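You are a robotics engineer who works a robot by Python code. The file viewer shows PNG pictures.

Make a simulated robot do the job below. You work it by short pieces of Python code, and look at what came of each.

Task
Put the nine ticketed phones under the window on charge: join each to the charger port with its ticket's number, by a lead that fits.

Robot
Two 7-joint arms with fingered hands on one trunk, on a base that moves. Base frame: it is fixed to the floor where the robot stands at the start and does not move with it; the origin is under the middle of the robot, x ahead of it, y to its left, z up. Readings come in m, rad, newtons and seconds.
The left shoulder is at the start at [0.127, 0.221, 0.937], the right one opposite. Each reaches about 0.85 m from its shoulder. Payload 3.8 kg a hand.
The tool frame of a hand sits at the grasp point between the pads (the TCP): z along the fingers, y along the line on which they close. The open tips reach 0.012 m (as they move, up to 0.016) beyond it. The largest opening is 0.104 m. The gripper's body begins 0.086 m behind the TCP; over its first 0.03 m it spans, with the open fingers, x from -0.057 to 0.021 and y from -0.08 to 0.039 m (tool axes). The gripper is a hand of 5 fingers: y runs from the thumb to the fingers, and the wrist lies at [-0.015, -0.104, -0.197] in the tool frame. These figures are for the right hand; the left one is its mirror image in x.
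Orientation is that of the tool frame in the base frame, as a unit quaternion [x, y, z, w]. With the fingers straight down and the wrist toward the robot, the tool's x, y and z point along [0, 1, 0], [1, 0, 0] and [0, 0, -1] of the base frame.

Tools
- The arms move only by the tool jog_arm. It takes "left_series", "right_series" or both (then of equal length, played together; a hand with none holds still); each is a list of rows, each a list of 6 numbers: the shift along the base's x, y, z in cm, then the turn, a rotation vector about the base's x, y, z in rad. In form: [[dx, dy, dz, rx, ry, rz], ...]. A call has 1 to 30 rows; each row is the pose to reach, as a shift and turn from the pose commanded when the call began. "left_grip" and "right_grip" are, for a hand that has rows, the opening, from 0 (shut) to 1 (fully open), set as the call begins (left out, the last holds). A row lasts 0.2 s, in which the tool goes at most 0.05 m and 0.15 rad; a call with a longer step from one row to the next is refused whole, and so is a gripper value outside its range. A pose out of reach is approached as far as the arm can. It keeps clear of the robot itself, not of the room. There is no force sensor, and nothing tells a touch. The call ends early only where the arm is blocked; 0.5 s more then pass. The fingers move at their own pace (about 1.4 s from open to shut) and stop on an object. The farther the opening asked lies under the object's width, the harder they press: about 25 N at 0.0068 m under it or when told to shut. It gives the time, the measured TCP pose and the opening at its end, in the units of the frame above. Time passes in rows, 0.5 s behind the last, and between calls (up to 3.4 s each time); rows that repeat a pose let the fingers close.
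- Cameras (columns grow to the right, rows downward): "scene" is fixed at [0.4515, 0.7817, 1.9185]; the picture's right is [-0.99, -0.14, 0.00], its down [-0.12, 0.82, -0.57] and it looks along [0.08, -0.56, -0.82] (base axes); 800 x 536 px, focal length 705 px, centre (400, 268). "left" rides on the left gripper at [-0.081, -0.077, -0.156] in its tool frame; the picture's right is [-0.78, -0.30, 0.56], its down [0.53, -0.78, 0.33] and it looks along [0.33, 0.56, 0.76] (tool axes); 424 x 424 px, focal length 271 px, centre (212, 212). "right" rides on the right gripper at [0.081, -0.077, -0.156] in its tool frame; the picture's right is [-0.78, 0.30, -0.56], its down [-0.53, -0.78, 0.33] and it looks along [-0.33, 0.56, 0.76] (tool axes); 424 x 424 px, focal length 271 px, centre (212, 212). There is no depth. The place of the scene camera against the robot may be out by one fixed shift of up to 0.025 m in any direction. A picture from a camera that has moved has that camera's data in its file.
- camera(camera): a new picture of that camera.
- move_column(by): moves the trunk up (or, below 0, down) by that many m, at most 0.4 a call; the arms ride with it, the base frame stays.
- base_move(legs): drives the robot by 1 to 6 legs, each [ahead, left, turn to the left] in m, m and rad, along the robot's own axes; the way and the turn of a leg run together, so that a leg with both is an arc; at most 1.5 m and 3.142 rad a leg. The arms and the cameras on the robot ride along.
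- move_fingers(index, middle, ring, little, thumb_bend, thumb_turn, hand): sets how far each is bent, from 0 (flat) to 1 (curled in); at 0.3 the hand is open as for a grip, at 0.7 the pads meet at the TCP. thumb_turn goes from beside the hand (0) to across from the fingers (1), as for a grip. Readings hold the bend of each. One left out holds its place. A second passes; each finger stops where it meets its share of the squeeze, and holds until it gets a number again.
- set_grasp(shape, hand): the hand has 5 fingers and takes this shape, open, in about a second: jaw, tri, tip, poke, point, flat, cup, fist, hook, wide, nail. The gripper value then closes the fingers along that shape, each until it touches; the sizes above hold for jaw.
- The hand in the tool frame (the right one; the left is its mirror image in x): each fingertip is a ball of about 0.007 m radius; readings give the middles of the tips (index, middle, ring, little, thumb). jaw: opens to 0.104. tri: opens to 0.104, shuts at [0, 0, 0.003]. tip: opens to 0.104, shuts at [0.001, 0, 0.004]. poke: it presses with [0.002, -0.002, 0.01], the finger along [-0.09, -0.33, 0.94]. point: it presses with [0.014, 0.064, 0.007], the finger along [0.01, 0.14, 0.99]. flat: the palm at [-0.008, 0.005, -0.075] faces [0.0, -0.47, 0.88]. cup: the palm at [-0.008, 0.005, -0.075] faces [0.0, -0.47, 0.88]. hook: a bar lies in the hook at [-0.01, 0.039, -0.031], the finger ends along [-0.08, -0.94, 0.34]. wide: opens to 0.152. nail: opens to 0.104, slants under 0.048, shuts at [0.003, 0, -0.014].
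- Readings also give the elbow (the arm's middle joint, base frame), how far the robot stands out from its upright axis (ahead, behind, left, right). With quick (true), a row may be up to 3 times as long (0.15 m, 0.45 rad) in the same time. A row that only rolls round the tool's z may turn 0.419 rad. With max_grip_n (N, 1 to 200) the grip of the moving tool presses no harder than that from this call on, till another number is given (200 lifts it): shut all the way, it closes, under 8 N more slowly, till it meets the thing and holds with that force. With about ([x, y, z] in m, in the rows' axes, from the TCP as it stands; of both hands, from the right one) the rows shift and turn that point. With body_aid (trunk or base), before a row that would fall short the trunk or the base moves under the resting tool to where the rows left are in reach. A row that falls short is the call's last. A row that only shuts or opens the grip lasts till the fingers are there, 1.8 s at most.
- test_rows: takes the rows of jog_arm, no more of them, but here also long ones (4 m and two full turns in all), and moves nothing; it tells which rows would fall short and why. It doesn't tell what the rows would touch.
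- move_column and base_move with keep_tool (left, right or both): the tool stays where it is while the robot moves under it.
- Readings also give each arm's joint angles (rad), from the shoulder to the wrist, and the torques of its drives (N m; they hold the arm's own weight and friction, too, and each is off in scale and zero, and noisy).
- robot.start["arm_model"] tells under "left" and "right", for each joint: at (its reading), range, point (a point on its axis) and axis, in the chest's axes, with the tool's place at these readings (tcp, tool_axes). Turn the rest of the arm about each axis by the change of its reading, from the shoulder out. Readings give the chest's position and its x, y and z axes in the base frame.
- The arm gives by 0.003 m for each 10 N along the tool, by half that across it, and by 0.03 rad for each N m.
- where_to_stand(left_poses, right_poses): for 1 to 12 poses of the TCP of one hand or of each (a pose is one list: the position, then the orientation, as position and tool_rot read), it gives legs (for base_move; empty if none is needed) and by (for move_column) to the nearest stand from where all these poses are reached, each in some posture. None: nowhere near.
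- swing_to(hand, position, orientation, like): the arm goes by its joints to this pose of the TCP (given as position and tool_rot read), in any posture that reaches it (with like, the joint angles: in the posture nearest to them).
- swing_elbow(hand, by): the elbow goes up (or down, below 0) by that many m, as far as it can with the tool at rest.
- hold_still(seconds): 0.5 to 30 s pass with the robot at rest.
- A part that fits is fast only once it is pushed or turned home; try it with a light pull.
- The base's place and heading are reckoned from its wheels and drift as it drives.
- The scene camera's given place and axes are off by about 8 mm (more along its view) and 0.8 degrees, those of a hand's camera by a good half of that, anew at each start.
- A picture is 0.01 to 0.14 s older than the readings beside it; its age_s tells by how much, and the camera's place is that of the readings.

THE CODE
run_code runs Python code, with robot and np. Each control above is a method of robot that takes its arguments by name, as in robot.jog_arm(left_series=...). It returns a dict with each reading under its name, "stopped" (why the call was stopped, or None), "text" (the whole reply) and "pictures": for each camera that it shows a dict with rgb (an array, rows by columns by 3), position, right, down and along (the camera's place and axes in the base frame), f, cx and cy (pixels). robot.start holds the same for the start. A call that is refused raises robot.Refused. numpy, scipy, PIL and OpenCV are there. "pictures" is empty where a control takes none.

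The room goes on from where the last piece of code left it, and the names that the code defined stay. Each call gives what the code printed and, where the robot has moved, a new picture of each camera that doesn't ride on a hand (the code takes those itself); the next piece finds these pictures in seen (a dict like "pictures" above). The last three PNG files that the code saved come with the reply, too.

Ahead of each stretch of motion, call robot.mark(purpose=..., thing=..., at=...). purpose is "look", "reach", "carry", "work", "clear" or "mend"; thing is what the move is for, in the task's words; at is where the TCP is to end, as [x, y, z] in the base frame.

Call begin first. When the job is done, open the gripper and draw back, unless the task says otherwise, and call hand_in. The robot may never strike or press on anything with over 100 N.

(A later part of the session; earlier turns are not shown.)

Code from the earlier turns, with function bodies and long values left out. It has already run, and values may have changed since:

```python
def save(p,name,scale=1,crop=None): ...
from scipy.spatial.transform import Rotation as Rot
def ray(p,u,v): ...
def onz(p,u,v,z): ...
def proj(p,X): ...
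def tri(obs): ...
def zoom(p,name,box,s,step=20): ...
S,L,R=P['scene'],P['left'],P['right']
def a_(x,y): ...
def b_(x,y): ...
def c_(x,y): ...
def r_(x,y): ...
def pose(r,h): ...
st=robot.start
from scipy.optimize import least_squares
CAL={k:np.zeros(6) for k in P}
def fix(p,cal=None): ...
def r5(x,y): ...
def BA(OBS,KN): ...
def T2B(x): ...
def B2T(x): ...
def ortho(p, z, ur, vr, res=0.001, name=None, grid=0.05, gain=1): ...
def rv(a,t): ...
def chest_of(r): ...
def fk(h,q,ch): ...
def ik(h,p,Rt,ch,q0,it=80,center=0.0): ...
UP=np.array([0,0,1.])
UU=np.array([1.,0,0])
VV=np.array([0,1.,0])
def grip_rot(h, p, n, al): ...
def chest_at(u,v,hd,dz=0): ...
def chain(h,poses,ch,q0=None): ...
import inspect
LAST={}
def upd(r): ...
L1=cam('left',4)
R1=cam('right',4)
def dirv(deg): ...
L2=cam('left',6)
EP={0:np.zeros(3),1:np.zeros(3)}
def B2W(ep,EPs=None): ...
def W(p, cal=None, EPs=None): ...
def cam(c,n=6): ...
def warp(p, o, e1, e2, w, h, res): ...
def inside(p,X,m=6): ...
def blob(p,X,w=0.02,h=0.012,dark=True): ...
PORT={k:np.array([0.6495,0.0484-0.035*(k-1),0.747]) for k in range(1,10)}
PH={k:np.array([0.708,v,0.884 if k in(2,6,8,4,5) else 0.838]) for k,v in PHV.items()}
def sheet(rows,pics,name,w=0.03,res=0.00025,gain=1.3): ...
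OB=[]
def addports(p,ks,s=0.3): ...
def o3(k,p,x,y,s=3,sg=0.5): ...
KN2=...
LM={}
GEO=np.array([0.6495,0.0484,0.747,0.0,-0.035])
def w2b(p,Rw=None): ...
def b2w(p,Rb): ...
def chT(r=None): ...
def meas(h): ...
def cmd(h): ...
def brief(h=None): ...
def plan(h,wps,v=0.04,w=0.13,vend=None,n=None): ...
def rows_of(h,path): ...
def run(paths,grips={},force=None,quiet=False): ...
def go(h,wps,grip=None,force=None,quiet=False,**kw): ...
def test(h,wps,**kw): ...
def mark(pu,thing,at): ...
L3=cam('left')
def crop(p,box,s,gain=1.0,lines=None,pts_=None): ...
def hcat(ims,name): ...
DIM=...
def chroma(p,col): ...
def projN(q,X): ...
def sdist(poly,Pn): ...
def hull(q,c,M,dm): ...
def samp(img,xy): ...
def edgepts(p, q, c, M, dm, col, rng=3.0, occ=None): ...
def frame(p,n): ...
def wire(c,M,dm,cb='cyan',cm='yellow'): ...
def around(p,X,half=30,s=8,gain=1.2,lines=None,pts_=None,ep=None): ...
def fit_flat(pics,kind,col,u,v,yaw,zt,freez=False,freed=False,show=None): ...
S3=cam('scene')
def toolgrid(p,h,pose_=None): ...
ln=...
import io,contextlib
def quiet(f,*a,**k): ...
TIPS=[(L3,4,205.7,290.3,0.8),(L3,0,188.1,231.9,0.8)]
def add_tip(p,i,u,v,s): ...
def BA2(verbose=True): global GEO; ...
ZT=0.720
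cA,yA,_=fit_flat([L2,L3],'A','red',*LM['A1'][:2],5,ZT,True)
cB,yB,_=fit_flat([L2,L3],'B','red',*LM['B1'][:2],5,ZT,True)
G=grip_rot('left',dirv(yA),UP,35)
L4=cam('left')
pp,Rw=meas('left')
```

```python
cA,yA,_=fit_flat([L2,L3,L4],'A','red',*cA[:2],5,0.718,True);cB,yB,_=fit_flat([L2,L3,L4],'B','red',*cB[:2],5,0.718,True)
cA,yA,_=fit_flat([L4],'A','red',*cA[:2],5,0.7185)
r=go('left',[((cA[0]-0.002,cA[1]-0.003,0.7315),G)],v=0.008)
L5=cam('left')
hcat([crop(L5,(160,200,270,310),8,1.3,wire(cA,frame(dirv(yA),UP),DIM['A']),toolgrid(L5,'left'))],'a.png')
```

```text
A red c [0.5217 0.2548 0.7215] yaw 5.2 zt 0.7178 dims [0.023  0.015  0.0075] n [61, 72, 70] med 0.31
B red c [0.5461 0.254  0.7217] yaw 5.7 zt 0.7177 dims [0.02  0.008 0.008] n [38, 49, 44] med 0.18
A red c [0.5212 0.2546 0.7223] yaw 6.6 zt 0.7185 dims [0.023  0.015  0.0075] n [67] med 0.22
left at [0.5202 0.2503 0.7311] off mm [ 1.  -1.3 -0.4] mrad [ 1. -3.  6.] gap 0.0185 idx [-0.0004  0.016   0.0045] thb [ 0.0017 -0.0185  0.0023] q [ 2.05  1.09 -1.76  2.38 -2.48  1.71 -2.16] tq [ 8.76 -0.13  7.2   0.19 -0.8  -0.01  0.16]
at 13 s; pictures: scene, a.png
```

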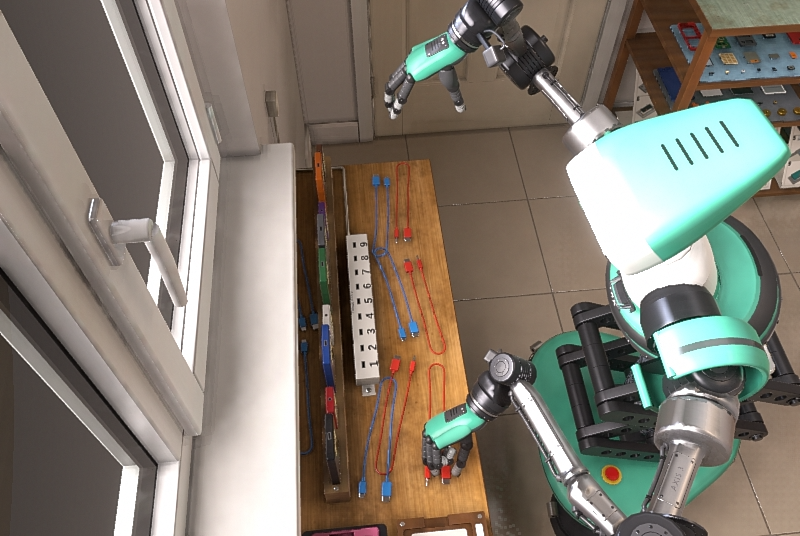

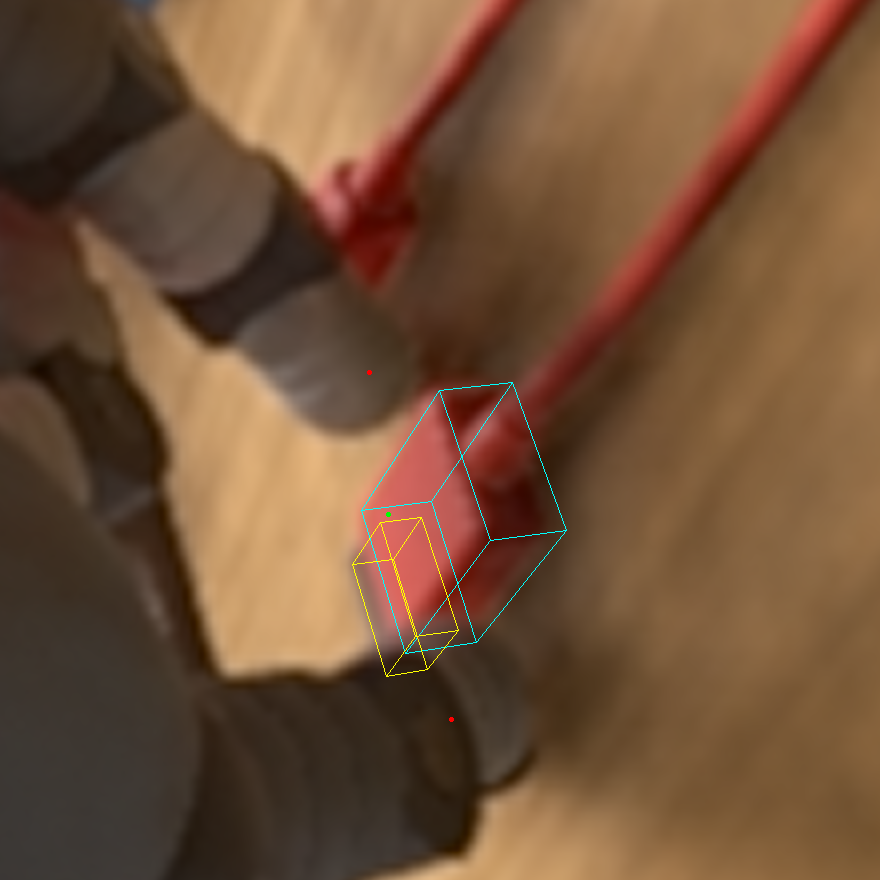

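```python
p0,_=cmd('left')
r=go('left',[(p0+[0,0.001,-0.002],G)],v=0.008)
L6=cam('left');S6=cam('scene')
hcat([crop(L6,(160,200,270,310),7,1.3,wire(cA,frame(dirv(yA),UP),DIM['A']),toolgrid(L6,'left')),crop(S6,(415,435,480,495),10,1.3,None,toolgrid(S6,'left'))],'a.png')
```

```text
left at [0.5195 0.2512 0.7319] off mm [ 0.4 -1.4  2.4] mrad [-1. -3.  3.] gap 0.0194 idx [0.0001 0.0172 0.0045] thb [ 0.0012 -0.0181  0.0031] q [ 2.05  1.1  -1.76  2.39 -2.48  1.71 -2.15] tq [ 8.17  0.04  5.71 -0.09 -0.12  0.26  0.13]
at 14 s; pictures: scene, a.png
```

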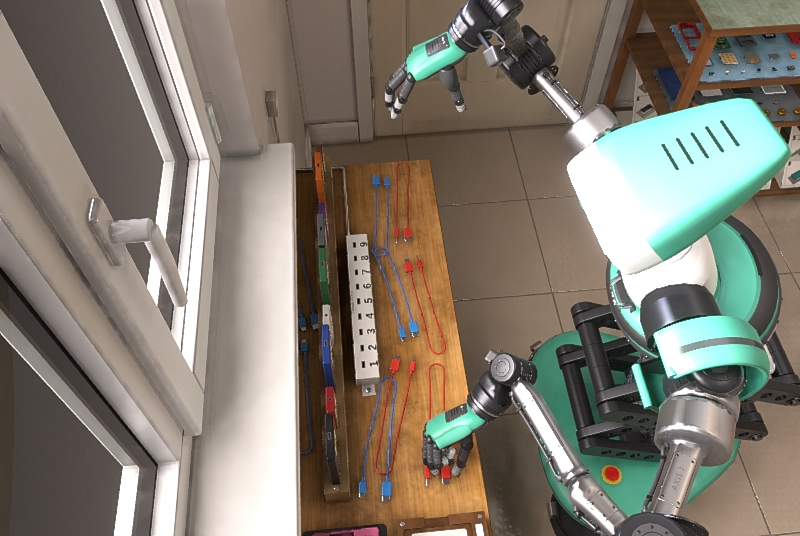

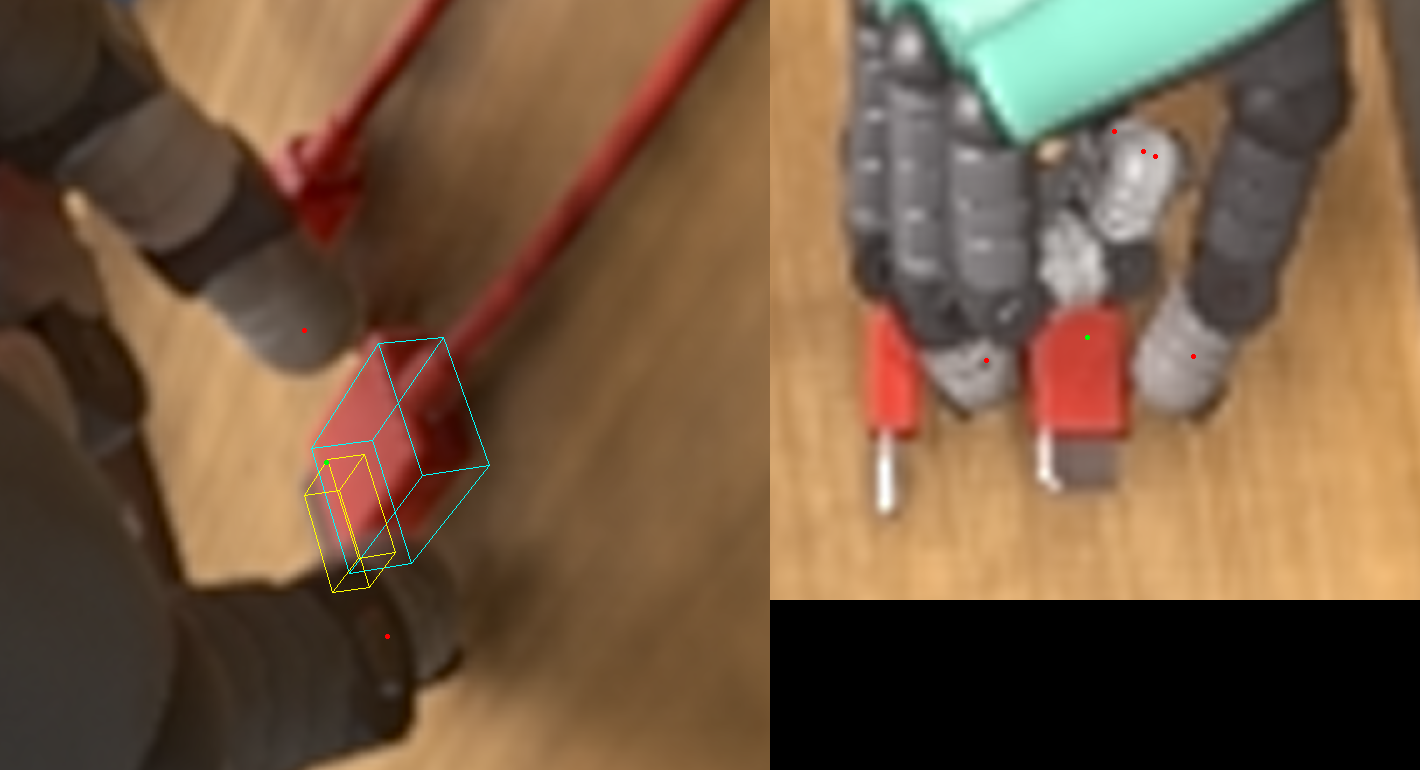

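```python
p0,_=cmd('left')
r=run({'left':[(p0+[0.0005,0,0.001],G)]*4},{'left':0.0},force=8)
L7=cam('left');S7=cam('scene')
hcat([crop(L7,(160,200,270,310),7,1.3,None,toolgrid(L7,'left')),crop(S7,(415,435,480,495),10,1.3,None,toolgrid(S7,'left'))],'a.png')
```

```text
left at [0.5213 0.2517 0.7316] off mm [ 1.6 -0.9  1.1] mrad [-0. -8.  4.] gap 0.0115 idx [-0.0001  0.0139  0.0037] thb [-0.0003 -0.0124  0.0015] q [ 2.05  1.1  -1.76  2.38 -2.48  1.7  -2.16] tq [ 8.26  0.01  5.94  0.13 -0.19  0.26  0.06]
at 15 s; pictures: scene, a.png
```

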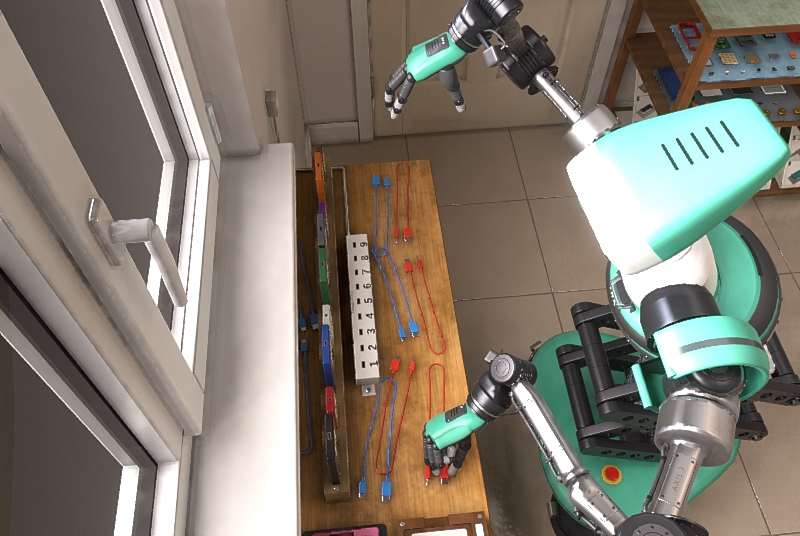

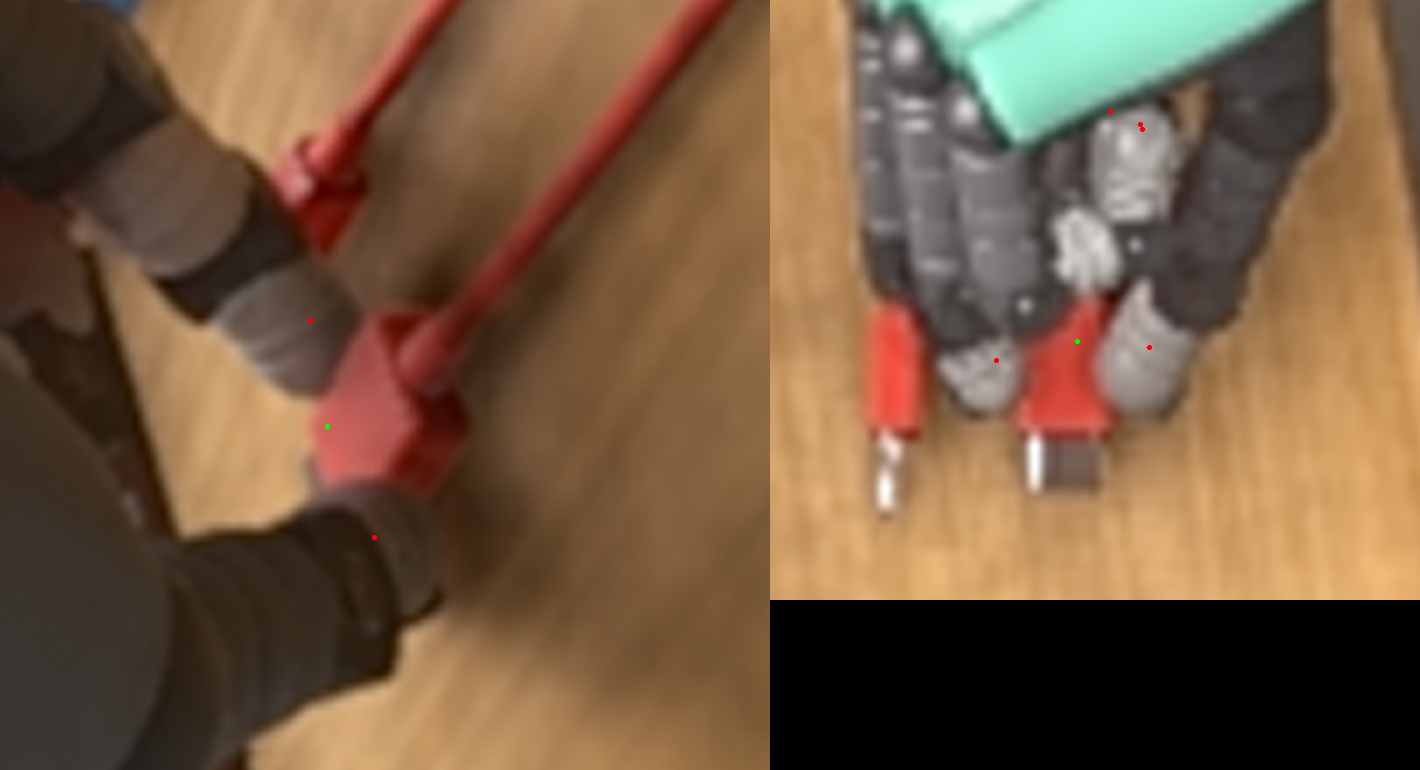

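```python
p0,_=cmd('left')
mark('carry','first red lead, charger plug to port 1',PORT[1]+[0,0,0.03])
r=go('left',[(p0+[0,0,0.04],G)],v=0.009)
L8=cam('left');S8=cam('scene')
hcat([crop(L8,(160,200,270,310),7,1.3,None,toolgrid(L8,'left')),crop(S8,(415,425,480,495),10,1.3,None,toolgrid(S8,'left'))],'a.png')
```

```text
left at [0.5197 0.2523 0.7691] off mm [ 0.  -0.3 -1.4] mrad [ 1. -2.  3.] gap 0.0001 idx [-0.0002  0.0066  0.0028] thb [ 0.0004 -0.0063  0.0028] q [ 2.11  1.11 -1.68  2.39 -2.38  1.75 -2.22] tq [10.26 -0.85  7.79 -1.14 -0.96  0.34  0.09]
at 17 s; pictures: scene, a.png
```

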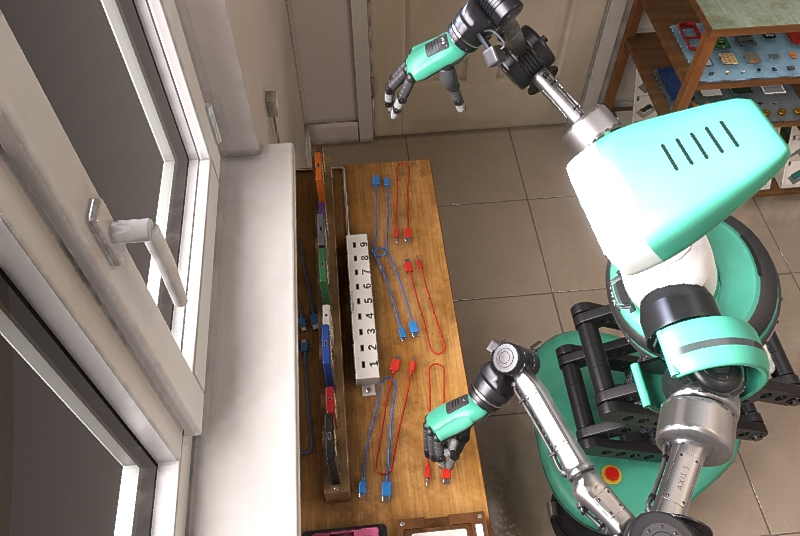

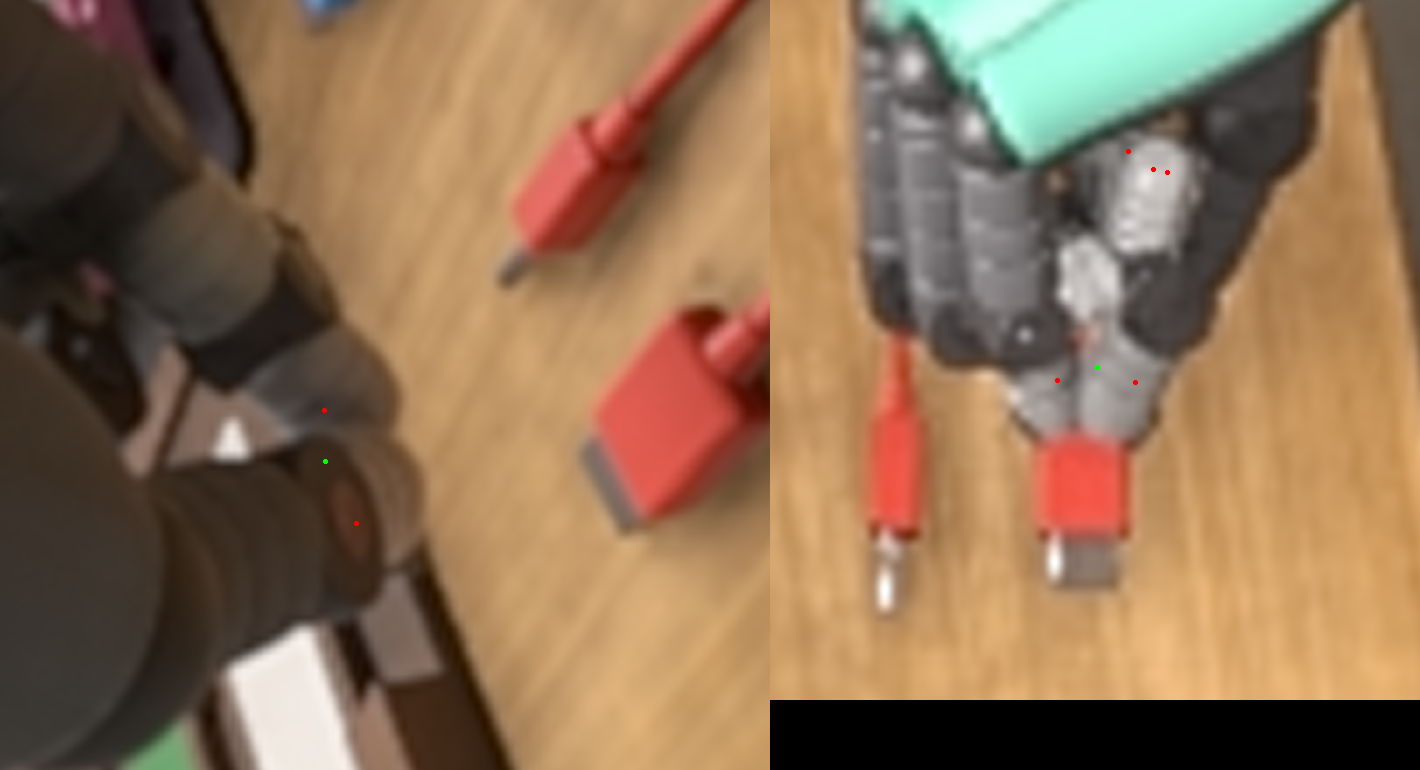

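```python
ZT=0.7185
cA,yA,im=fit_flat([L8],'A','red',0.5225,0.255,5,ZT);cB,yB,im2=fit_flat([L8],'B','red',0.55,0.254,8,ZT)
ch=chT()
# check the hand-over and insertion postures
for yaw in(0,):
    n=Rot.from_euler('z',np.radians(yaw)).apply(VV)
    chain('left',[('pick',(0.52,0.265,0.712),grip_rot('left',dirv(5),UP,8)),('hand',(0.55,0.06,0.87),grip_rot('left',-UP,n,8))],ch,LAST['left_joint angles'])
    chain('right',[('hand',(0.55,0.06,0.885),grip_rot('right',-UP,-n,30)),('port1',(0.648,0.047,0.77),grip_rot('right',-UP,-UU,30)),('port3',(0.648,-0.023,0.77),grip_rot('right',-UP,-UU,30))],ch,LAST['right_joint angles'])
```

```text
A red c [0.522  0.256  0.7223] yaw 4.5 zt 0.7185 dims [0.023  0.015  0.0075] n [66] med 0.22
B red c [0.5543 0.2529 0.7225] yaw 8.3 zt 0.7185 dims [0.02  0.008 0.008] n [48] med 0.09
  pick       err 0.0000 margin 0.15 [ 1.78  1.45 -1.45  2.37 -2.25  1.2  -2.22] elbow [0.19 0.51 0.93]
  hand       err 0.0000 margin 0.27 [ 1.48  1.33 -1.21  2.24 -1.5   0.08 -1.91] elbow [0.22 0.5  0.9 ]
  hand       err 0.0000 margin 0.32 [ 1.76  0.83 -1.22  2.19 -2.23  0.79 -1.24] elbow [ 0.34 -0.42  0.9 ]
  port1      err 0.0000 margin 0.17 [ 2.25 -0.21 -2.08  1.39 -2.1   1.83  0.36] elbow [ 0.4  -0.14  1.  ]
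  port3      err 0.0000 margin 0.23 [ 2.35 -0.02 -2.15  1.64 -2.09  1.78  0.44] elbow [ 0.4  -0.19  1.03]
at 17 s; pictures: none, as the robot has not moved
```

```python
NAILC={'left':np.array([-0.0016,-0.0008,-0.0145]),'right':np.array([0.0016,-0.0008,-0.0145])}
mark('mend','first red lead, charger plug',[0.522,0.265,0.712])
r=upd(robot.set_grasp(shape='nail',hand='left'))
G=grip_rot('left',dirv(yA),UP,8)
pin=cA+dirv(yA)*0.0085;pin[2]=ZT+0.0075+0.012;pin[0]-=0.001
r=go('left',[(pin-G.apply(NAILC['left']),G)],grip=0.22,n=7)
L9=cam('left');S9=cam('scene')
hcat([crop(L9,(150,200,270,340),6,1.3,wire(cA,frame(dirv(yA),UP),DIM['A']),toolgrid(L9,'left')),crop(S9,(410,425,485,505),9,1.3,None,toolgrid(S9,'left'))],'a.png')
```

```text
left at [0.5244 0.2682 0.7247] off mm [1.7 0.2 0.8] mrad [-3.  4.  0.] gap 0.0256 idx [-0.0033  0.0178 -0.0137] thb [-0.0015 -0.0217 -0.0158] q [ 2.    1.44 -1.63  2.35 -2.2   1.21 -2.23] tq [ 8.24  0.37  7.78 -0.35 -0.84 -0.31  0.08]
at 20 s; pictures: scene, a.png
```

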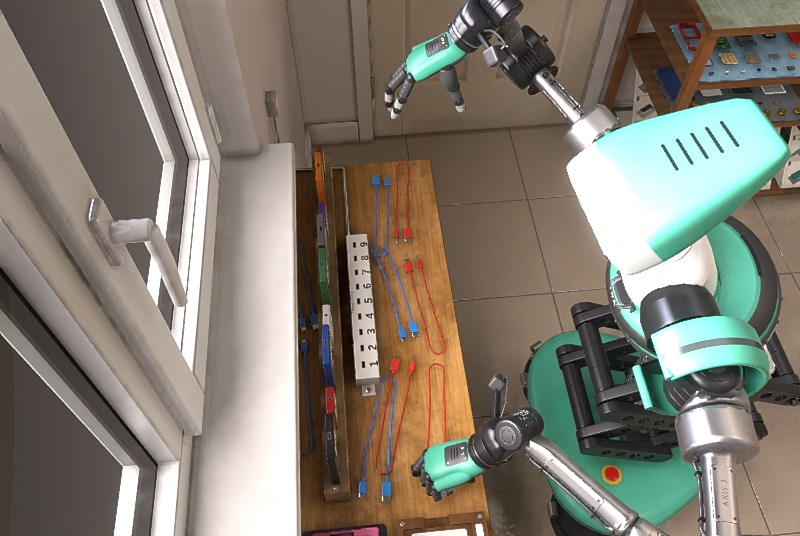

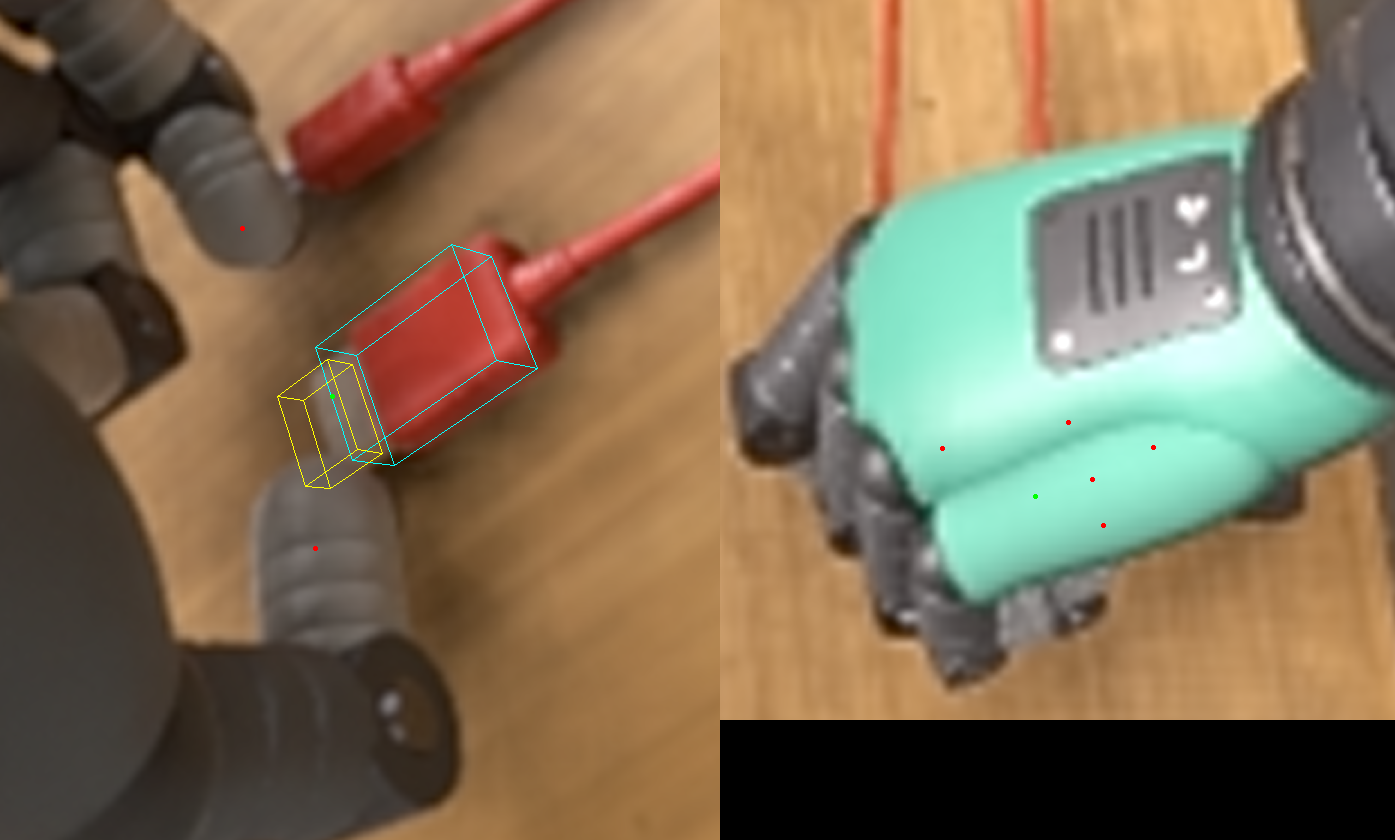

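```python
import re,types
PN=(0.0007,0.002)
def BA2(verbose=True):
    global GEO,NOI
    from scipy.sparse import lil_matrix
    keys=sorted({o[0] for o in OB if o[0][0]!='port'},key=str);eps=[e for e in EP if e!=0]
    X0=[LM[k] if k in LM else tri([(W(p),u,v) for kk,p,u,v,s in OB if kk==k])[0] for k in keys]
    pics=list({id(o[1]):o[1] for o in OB}.values());hp=[p for p in pics if p['cam']!='scene']
    groups={id(p):[o for o in OB if o[1] is p] for p in pics}
    ne=3*len(eps);npn=6*len(hp)
    def un(x):
        cal={'scene':x[:6],'left':x[6:12],'right':x[12:18]};g=x[18:23];E={0:np.zeros(3)};E.update({e:x[23+3*i:26+3*i] for i,e in enumerate(eps)})
        N={id(p):x[23+ne+6*i:29+ne+6*i] for i,p in enumerate(hp)}
        X=dict(zip(keys,x[23+ne+npn:].reshape(-1,3)))
        for k in range(1,10): X[('port',k)]=g[:3]+np.array([g[3],g[4],0])*(k-1)
        return cal,g,E,N,X
    def f(x,det=False):
        cal,g,E,N,X=un(x);r=[];D=[]
        for p in pics:
            q=W(p,{p['cam']:cal[p['cam']]+N.get(id(p),0)},E);gs=groups[id(p)]
            e=projN(q,np.array([X[o[0]] for o in gs]))-np.array([o[2:4] for o in gs])
            r.append((e/np.array([o[4] for o in gs])[:,None]).ravel())
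            if det: D+=[(o[0],p['cam'],ee) for o,ee in zip(gs,e)]
        for p,i,u,v,s in TIPS:
            e=proj(fix(p,cal),p['pose'][0]+p['pose'][1].apply(p['tips'][i]))-[u,v];r.append(e/s);D.append((('tip',i),p['cam'],e))
        if det: return D
        for p,u,v,Xk,s in KN2: r.append((proj(W(p,cal,E),Xk)-[u,v])/s)
        r+=[cal['scene'][:3]/0.018,cal['scene'][3:]/0.009]
        for h in('left','right'): r+=[cal[h][:3]/0.004,cal[h][3:]/0.006]
        for e in eps: r.append(E[e]/0.02)
        for n in N.values(): r+=[n[:3]/PN[0],n[3:]/PN[1]]
        for a,b,s in SAMEZ: r.append([(X[a][2]-X[b][2])/s])
        return np.concatenate(r)
    x0=np.r_[CAL['scene'],CAL['left'],CAL['right'],GEO,np.ravel([EP[e] for e in eps]),np.zeros(npn),np.ravel(X0)]
    s=least_squares(f,x0,x_scale=0.003,loss='soft_l1',f_scale=2,max_nfev=12)
    cal,GEO,E,N,X=un(s.x);CAL.update(cal);EP.update(E);LM.update(X);NOI=N
    for k in range(1,10):
        PORT[k]=X[('port',k)]
        if ('ph',k) in X: PH[k]=X[('ph',k)]
    if verbose:
        cov=np.linalg.inv(s.jac.T@s.jac);sd=np.sqrt(np.diag(cov))
        print('rms',np.sqrt(np.mean(s.fun**2)));print(CAL);print('sd',sd[6:18]);print(EP,'GEO',GEO,sd[18:23])
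        print('big',[(k,c,np.round(e,1).tolist()) for k,c,e in f(s.x,True) if np.abs(e).max()>1.0 or k[0]=='tip'])
        print('pose noise rms',np.sqrt((np.array(list(N.values()))**2).mean(0)))
    return s
def addplug(key,kind,col,u,v,y,pics,s=0.35):
    for p in pics:
        c,yy,_=quiet(fit_flat,[p],kind,col,u,v,y,ZT);uv=proj(W(p),c);OB.append((key,p,uv[0],uv[1],s))
addplug('A1','A','red',.5215,.2545,5,[L4,L5]);addplug('B1','B','red',.546,.2535,5,[L4])
addplug('A1b','A','red',.522,.255,5,[L8,L9]);addplug('B1b','B','red',.554,.252,8,[L8,L9])
addplug('A2','A','blue',.626,.274,5,[L4,L8,L9]);addplug('C2','C','blue',.666,.266,7,[L4,L8,L9])
SAMEZ=[('A1','A1b',0.0002),('A1','A2',0.0002),('B1','B1b',0.0002),('A1','B1',0.0005)]
TIPS+=[(L9,4,150+327/6-.5,200+535/6-.5,1.2),(L9,0,150+247/6-.5,200+215/6-.5,1.2),(L4,0,130+445/6-.5,170+455/6-.5,1.2),(L5,0,160+355/8-.5,200+368/8-.5,1.2)]
s=BA2()
for k in['A1','B1','A1b','B1b','A2','C2','screw']: print(k,LM[k])
```

```text
rms 0.45214338155494554
{'scene': array([-0.0083,  0.0047, -0.0031,  0.0141, -0.003 ,  0.0049]), 'left': array([ 0.006 , -0.0016, -0.0064, -0.0025,  0.001 ,  0.0039]), 'right': array([-0.0013,  0.0006,  0.0031, -0.0014,  0.0002, -0.0013])}
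sd [0.0006 0.0007 0.0014 0.0027 0.0025 0.0028 0.0022 0.0025 0.002  0.0043 0.0041 0.0035]
{0: array([0., 0., 0.]), 1: array([ 0.0008, -0.0003,  0.002 ])} GEO [ 0.6465  0.0463  0.7494  0.0001 -0.0349] [0.0014 0.0012 0.0015 0.0001 0.0001]
big [(('tip', 4), 'left', [0.1, -1.9]), (('tip', 0), 'left', [0.4, 0.0]), (('tip', 4), 'left', [-1.9, 1.0]), (('tip', 0), 'left', [-0.5, 1.6]), (('tip', 0), 'left', [0.6, 0.8]), (('tip', 0), 'left', [1.8, -0.2])]
pose noise rms [0.0003 0.0003 0.0003 0.0008 0.0005 0.0007]
A1 [0.5186 0.252  0.7247]
B1 [0.5425 0.2509 0.7247]
A1b [0.5184 0.2517 0.7247]
B1b [0.5503 0.25   0.7247]
A2 [0.6233 0.2728 0.7246]
C2 [0.6638 0.2652 0.7234]
screw [0.6421 0.0861 0.7212]
at 20 s; pictures: none, as the robot has not moved
```

```python
ZT=0.721
cA,yA,im=fit_flat([L9],'A','red',0.5184,0.2517,5,ZT)
G=grip_rot('left',dirv(yA),UP,8)
pin=cA+dirv(yA)*0.008;pin[2]=ZT+0.0075
des=pin-G.apply(NAILC['left']);pm,_=meas('left');pc,_=cmd('left');t=pc+des-pm;t[2]=des[2];print(des,t)
r=go('left',[((t[0],t[1],t[2]+0.005),G),(t,G)],v=0.006)
L10=cam('left')
hcat([crop(L10,(150,200,270,340),6,1.3,wire(cA,frame(dirv(yA),UP),DIM['A']),toolgrid(L10,'left'))],'a.png')
```

```text
A red c [0.5185 0.2503 0.7248] yaw 5.4 zt 0.7210 dims [0.023  0.015  0.0075] n [85] med 0.20
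[0.5204 0.2618 0.7144] [0.5187 0.2616 0.7144]
left at [0.5219 0.2611 0.7188] off mm [ 3.2 -0.5  4.4] mrad [ -1. -11.  -4.] gap 0.0242 idx [-0.0027  0.0177 -0.015 ] thb [-0.0019 -0.0193 -0.0153] q [ 1.98  1.44 -1.64  2.37 -2.24  1.19 -2.21] tq [ 4.48 -0.32  4.05  0.47  0.37 -0.14 -0.03]
at 22 s; pictures: scene, a.png
```

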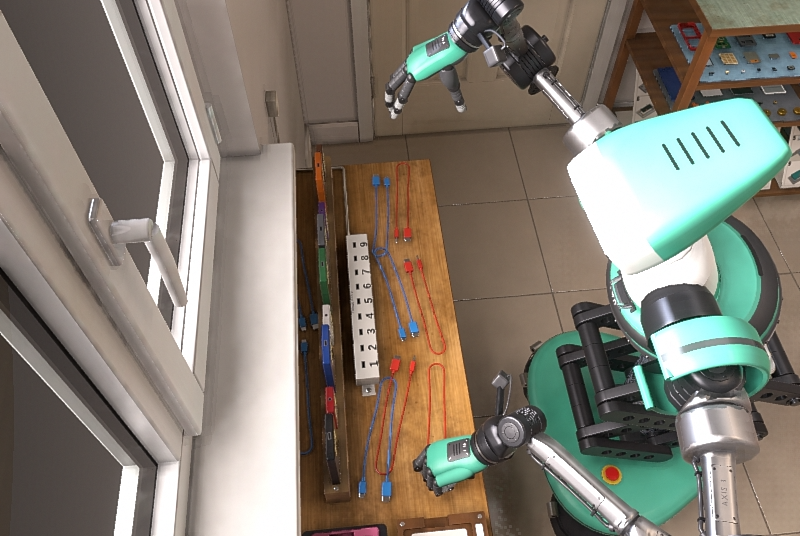

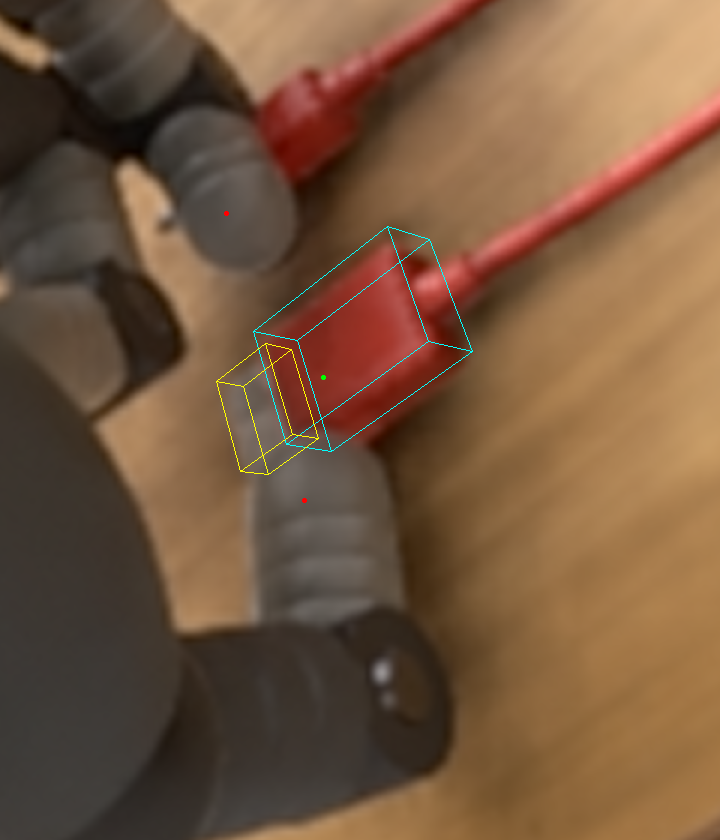

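```python
p0,_=cmd('left');p0=p0+[0,0,0.002]
r=run({'left':[(p0,G)]*6},{'left':0.0},force=5)
L11=cam('left')
hcat([crop(L11,(150,200,270,340),6,1.3,None,toolgrid(L11,'left'))],'a.png')
```

```text
left at [0.5222 0.2613 0.7192] off mm [ 3.4 -0.2  2.8] mrad [ -4. -10.  -3.] gap 0.0123 idx [-0.0037  0.0117 -0.0142] thb [-0.0032 -0.0138 -0.0153] q [ 1.98  1.44 -1.64  2.37 -2.23  1.19 -2.22] tq [ 5.69 -0.48  5.5  -0.21  0.02  0.25 -0.11]
at 23 s; pictures: scene, a.png
```

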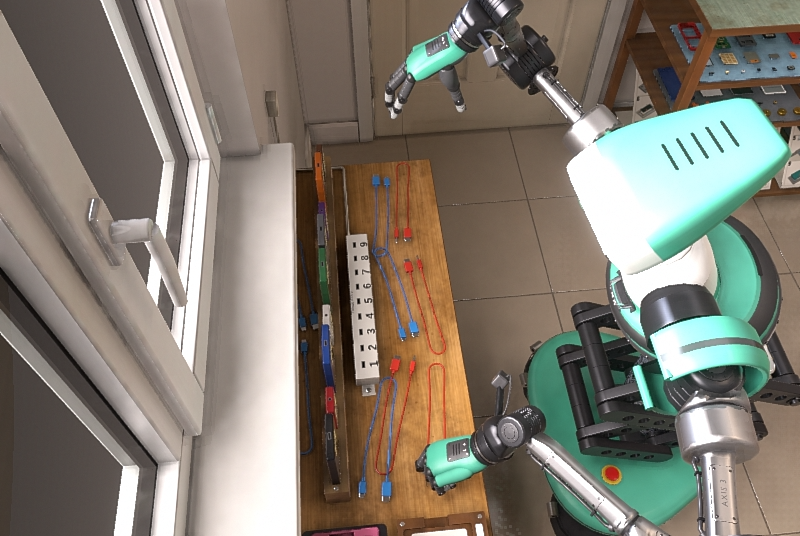

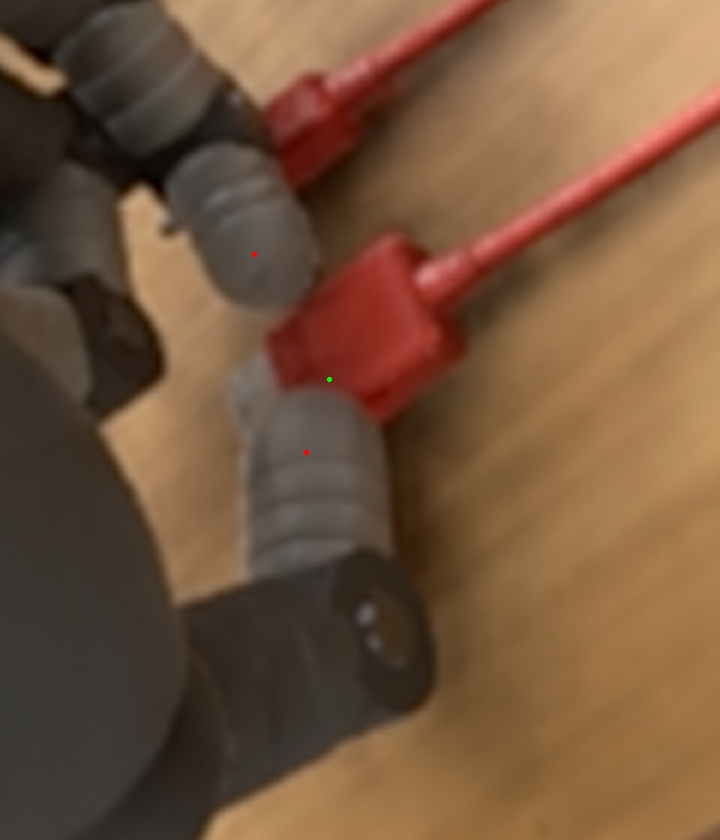

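```python
p0,_=cmd('left')
mark('carry','first red lead, charger plug to the right hand',[0.55,0.06,0.87])
r=go('left',[(p0+[0,0,0.04],G)],v=0.008)
L12=cam('left');S12=cam('scene')
hcat([crop(L12,(150,200,270,340),6,1.3,None,toolgrid(L12,'left')),crop(S12,(400,425,485,505),8,1.3)],'a.png')
```

```text
left at [0.5188 0.262  0.756 ] off mm [ 0.   0.5 -0.4] mrad [-2.  1. -4.] gap 0.01 idx [-0.0031  0.0119 -0.0132] thb [-0.0032 -0.0138 -0.0153] q [ 2.04  1.44 -1.56  2.38 -2.11  1.27 -2.27] tq [ 7.79  0.01  8.04 -0.62 -0.8  -0.37  0.06]
at 25 s; pictures: scene, a.png
```

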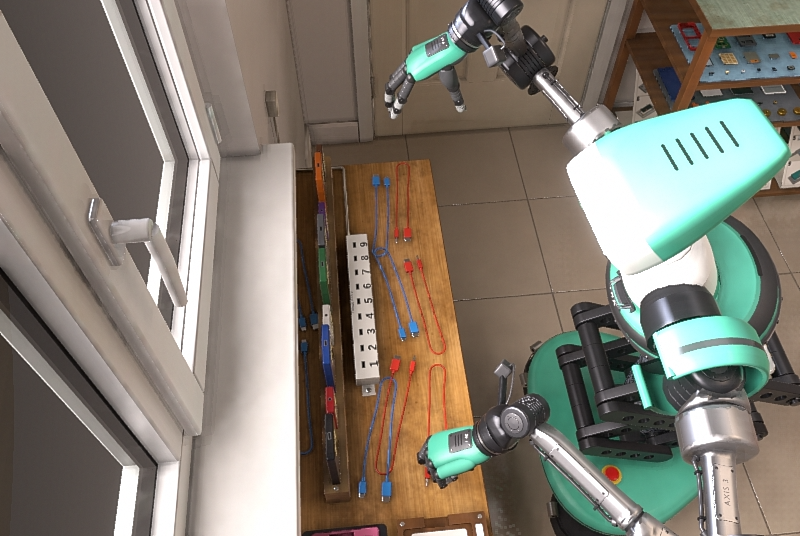

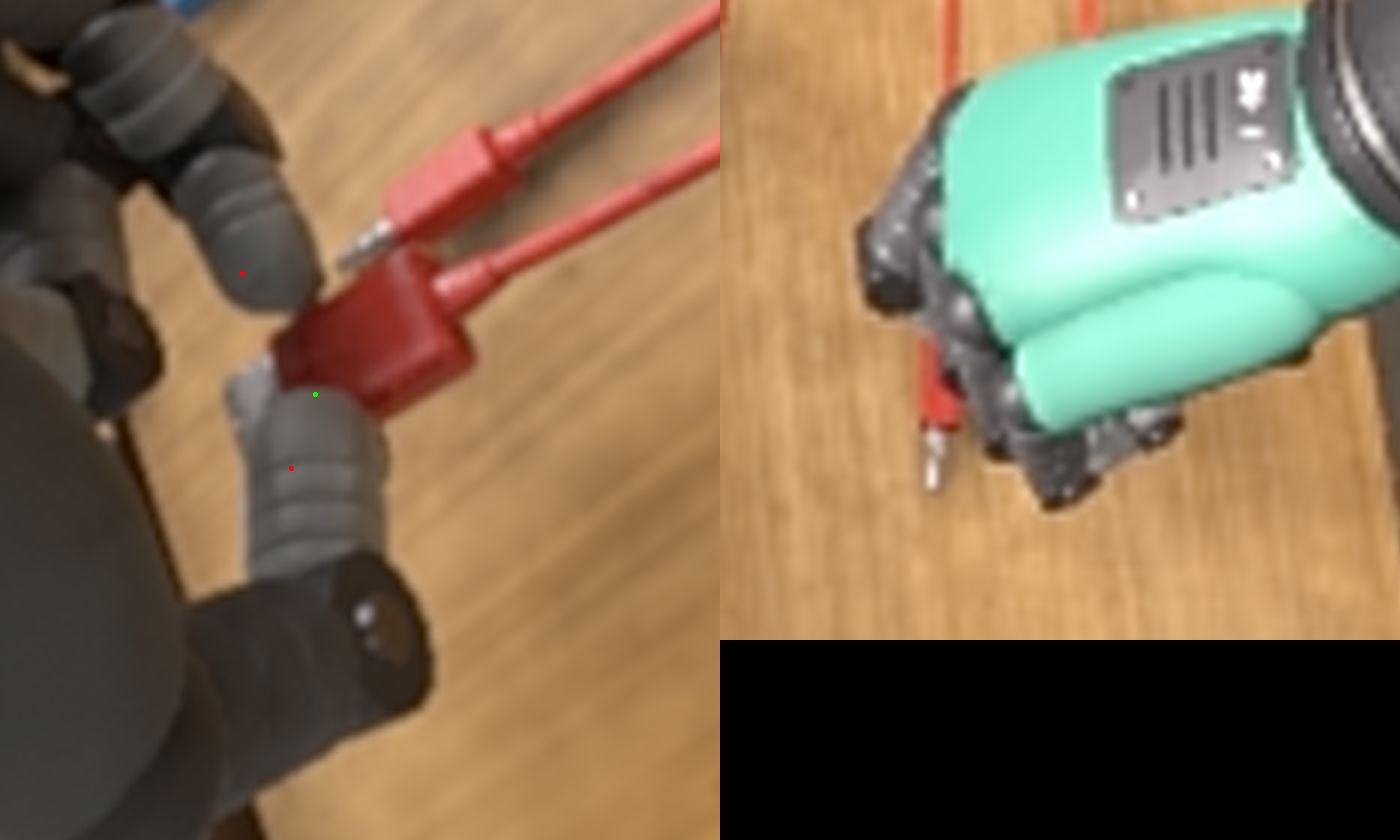

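```python
L['pose']=pose(st,'left');R['pose']=pose(st,'right');P0=robot.start['pictures']
def camM(p): return Rot.from_matrix(np.array([p['right'],p['down'],p['along']]).T)
for nm,p in [('L',L),('L1',L1),('L2',L2),('L3',L3),('L4',L4),('L5',L5),('L6',L6),('L7',L7),('L8',L8),('L9',L9),('L10',L10),('L11',L11),('L12',L12),('R',R),('R1',R1)]:
    pb,Rb=p['pose'];print(nm,Rb.inv().apply(p['position']-pb),(Rb.inv()*camM(p)).as_rotvec())
a=robot.camera(camera='left')['pictures']['left'];b=robot.camera(camera='left')['pictures']['left'];print(a['position'],b['position'],a['along'],b['along'],a['age_s'],b['age_s'])
```

```text
L [-0.0834 -0.0757 -0.1567] [-0.6711 -0.6713 -2.5087]
L1 [-0.0823 -0.0785 -0.1552] [-0.6749 -0.6735 -2.509 ]
L2 [-0.0815 -0.0752 -0.1581] [-0.6723 -0.6678 -2.5044]
L3 [-0.0812 -0.0778 -0.1579] [-0.6762 -0.6709 -2.5041]
L4 [-0.0805 -0.0763 -0.1557] [-0.6737 -0.6751 -2.5055]
L5 [-0.0792 -0.0767 -0.1573] [-0.6717 -0.675  -2.506 ]
L6 [-0.0818 -0.076  -0.1573] [-0.6761 -0.6726 -2.5083]
L7 [-0.0796 -0.079  -0.1571] [-0.6712 -0.6706 -2.5069]
L8 [-0.0813 -0.0762 -0.1577] [-0.6711 -0.6731 -2.5071]
L9 [-0.0819 -0.076  -0.156 ] [-0.6746 -0.6715 -2.5044]
L10 [-0.0824 -0.0789 -0.1571] [-0.6707 -0.6767 -2.5079]
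L11 [-0.0824 -0.0777 -0.1565] [-0.6763 -0.6709 -2.5045]
L12 [-0.0848 -0.077  -0.1568] [-0.6758 -0.6715 -2.5063]
R [ 0.0815 -0.0776 -0.1552] [-0.6738  0.6717  2.505 ]
R1 [ 0.0836 -0.0766 -0.1544] [-0.6731  0.6708  2.508 ]
[0.3812 0.2602 0.8997] [0.3812 0.2602 0.8997] [ 0.4916  0.5074 -0.7078] [ 0.4916  0.5074 -0.7078] 0.022 0.022
at 25 s; pictures: none, as the robot has not moved
```

```python
MT={'left':(np.array([-0.0815,-0.077,-0.1567]),Rot.from_rotvec([-0.6735,-0.6722,-2.5065])),'right':(np.array([0.0815,-0.077,-0.1567]),Rot.from_rotvec([-0.6735,0.6722,2.5065]))}
def fuse(p):
    if p.get('fused') or p['cam']=='scene': return p
    mp,mR=MT[p['cam']];Rc=camM(p)*mR.inv();pc=p['position']-Rc.apply(mp);pb,Rb=p['pose']
    Rf_=Rot.concatenate([Rc,Rb]).mean();pf=(pc+pb)/2;p['pose']=(pf,Rf_);p['position']=pf+Rf_.apply(mp);p['right'],p['down'],p['along']=(Rf_*mR).as_matrix().T;p['fused']=1;return p
for p in[L,R,L1,R1,L2,L3,L4,L5,L6,L7,L8,L9,L10,L11,L12]: fuse(p)
_cam0=cam
def cam(c,n=6): return fuse(_cam0(c,n))
def tp(p):
    M,t=B2W(p['ep']);return M@p['pose'][0]+t,Rot.from_matrix(M)*p['pose'][1]
def toolgrid(p,h=None):
    pp,Rr_=tp(p) if p['cam']!='scene' else meas(h);tips=p['tips'] if p['cam']!='scene' else LAST[h+'_fingertips']
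    return [(pp+Rr_.apply(t),'red') for t in tips]+[(pp,'lime')]
s=BA2()
for k in['A1','B1','A1b','B1b','A2','C2','screw']: print(k,LM[k])
def fit6(pics,kind,col,c0,M0,sp=(.004,.004,.004),sr=(.3,.3,.3),ax=None,rngs=(5,3,2,1.5),occs=None):
    # free pose; priors sp (m) along the columns of ax, sr (rad) about the plug's own axes
    dm=DIM[kind];qs=[W(p) for p in pics];x=np.zeros(6);ax=M0 if ax is None else ax;sp=np.array(sp);sr=np.array(sr)
    un=lambda x:(c0+ax@x[:3],M0@Rot.from_rotvec(x[3:]).as_matrix())
    for rng in rngs:
        c,M=un(x);E=[edgepts(p,q,c,M,dm,col,rng,occs[i] if occs else None) for i,(p,q) in enumerate(zip(pics,qs))];fs=max(0.35,rng/4)
        def f(x):
            c,M=un(x);r=[]
            for q,e in zip(qs,E):
                if len(e):
                    po,rr=hull(q,c,M,dm);d=(sdist(po,e)-rr)/fs;r.append(np.sign(d)*np.sqrt(np.log1p(d*d))*0.7)
            return np.concatenate(r+[x[:3]/sp,x[3:]/sr])
        x=least_squares(lambda y:f(y-1),x+1,x_scale=[.001]*3+[.03]*3,diff_step=2e-5).x-1
    c,M=un(x);return c,M,E,x
def inhand(p,c,M):
    pp,Rr_=tp(p);return Rr_.inv().apply(c-pp),Rr_.inv().as_matrix()@M
def outhand(pose_,ct,Mt): return pose_[0]+pose_[1].apply(ct),pose_[1].as_matrix()@Mt
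a=np.radians(8);Mt=frame([np.cos(a),0,np.sin(a)],[np.sin(a),0,-np.cos(a)]);ct=np.array([-0.011,-0.001,-0.007])
c0,M0=outhand(tp(L12),ct,Mt)
c,M,E,x=fit6([L12],'A','red',c0,M0,sp=(.004,.001,.004),sr=(.1,.2,.1));print(x,*inhand(L12,c,M))
around(L12,c,35,10,1.3,wire(c,M,DIM['A']),toolgrid(L12),E[0]).save('a.png')
```

```text
rms 0.3956501867390074
{'scene': array([-0.0082,  0.0051, -0.0063,  0.0135, -0.0034,  0.0052]), 'left': array([ 0.0052, -0.0016, -0.0062, -0.0028,  0.0014,  0.0032]), 'right': array([-0.0022,  0.0004,  0.0033, -0.0008, -0.0005, -0.0012])}
sd [0.0006 0.0006 0.0013 0.0027 0.0025 0.0028 0.0022 0.0024 0.002  0.0043 0.0041 0.0035]
{0: array([0., 0., 0.]), 1: array([0.0009, 0.0009, 0.0017])} GEO [ 0.6472  0.0479  0.7493  0.0001 -0.035 ] [0.0014 0.0012 0.0015 0.0001 0.0001]
big [(('tip', 4), 'left', [-0.3, -0.6]), (('tip', 0), 'left', [-0.0, 0.7]), (('tip', 4), 'left', [-0.4, -0.8]), (('tip', 0), 'left', [1.0, 0.3]), (('tip', 0), 'left', [0.9, 0.3]), (('tip', 0), 'left', [0.1, 0.2])]
pose noise rms [0.0003 0.0002 0.0003 0.0005 0.0003 0.0005]
A1 [0.5192 0.2539 0.7244]
B1 [0.5431 0.2528 0.7245]
A1b [0.5189 0.2537 0.7245]
B1b [0.5509 0.252  0.7244]
A2 [0.6242 0.2748 0.7244]
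C2 [0.6647 0.2672 0.7232]
screw [0.6429 0.0877 0.7213]
[ 0.0038 -0.0002 -0.002   0.0116 -0.0322 -0.0111] [-0.0075 -0.0008 -0.0045] [[ 0.9942  0.0124  0.1071]
 [ 0.0113 -0.9999  0.0114]
 [ 0.1072 -0.0101 -0.9942]]
at 25 s; pictures: a.png
```

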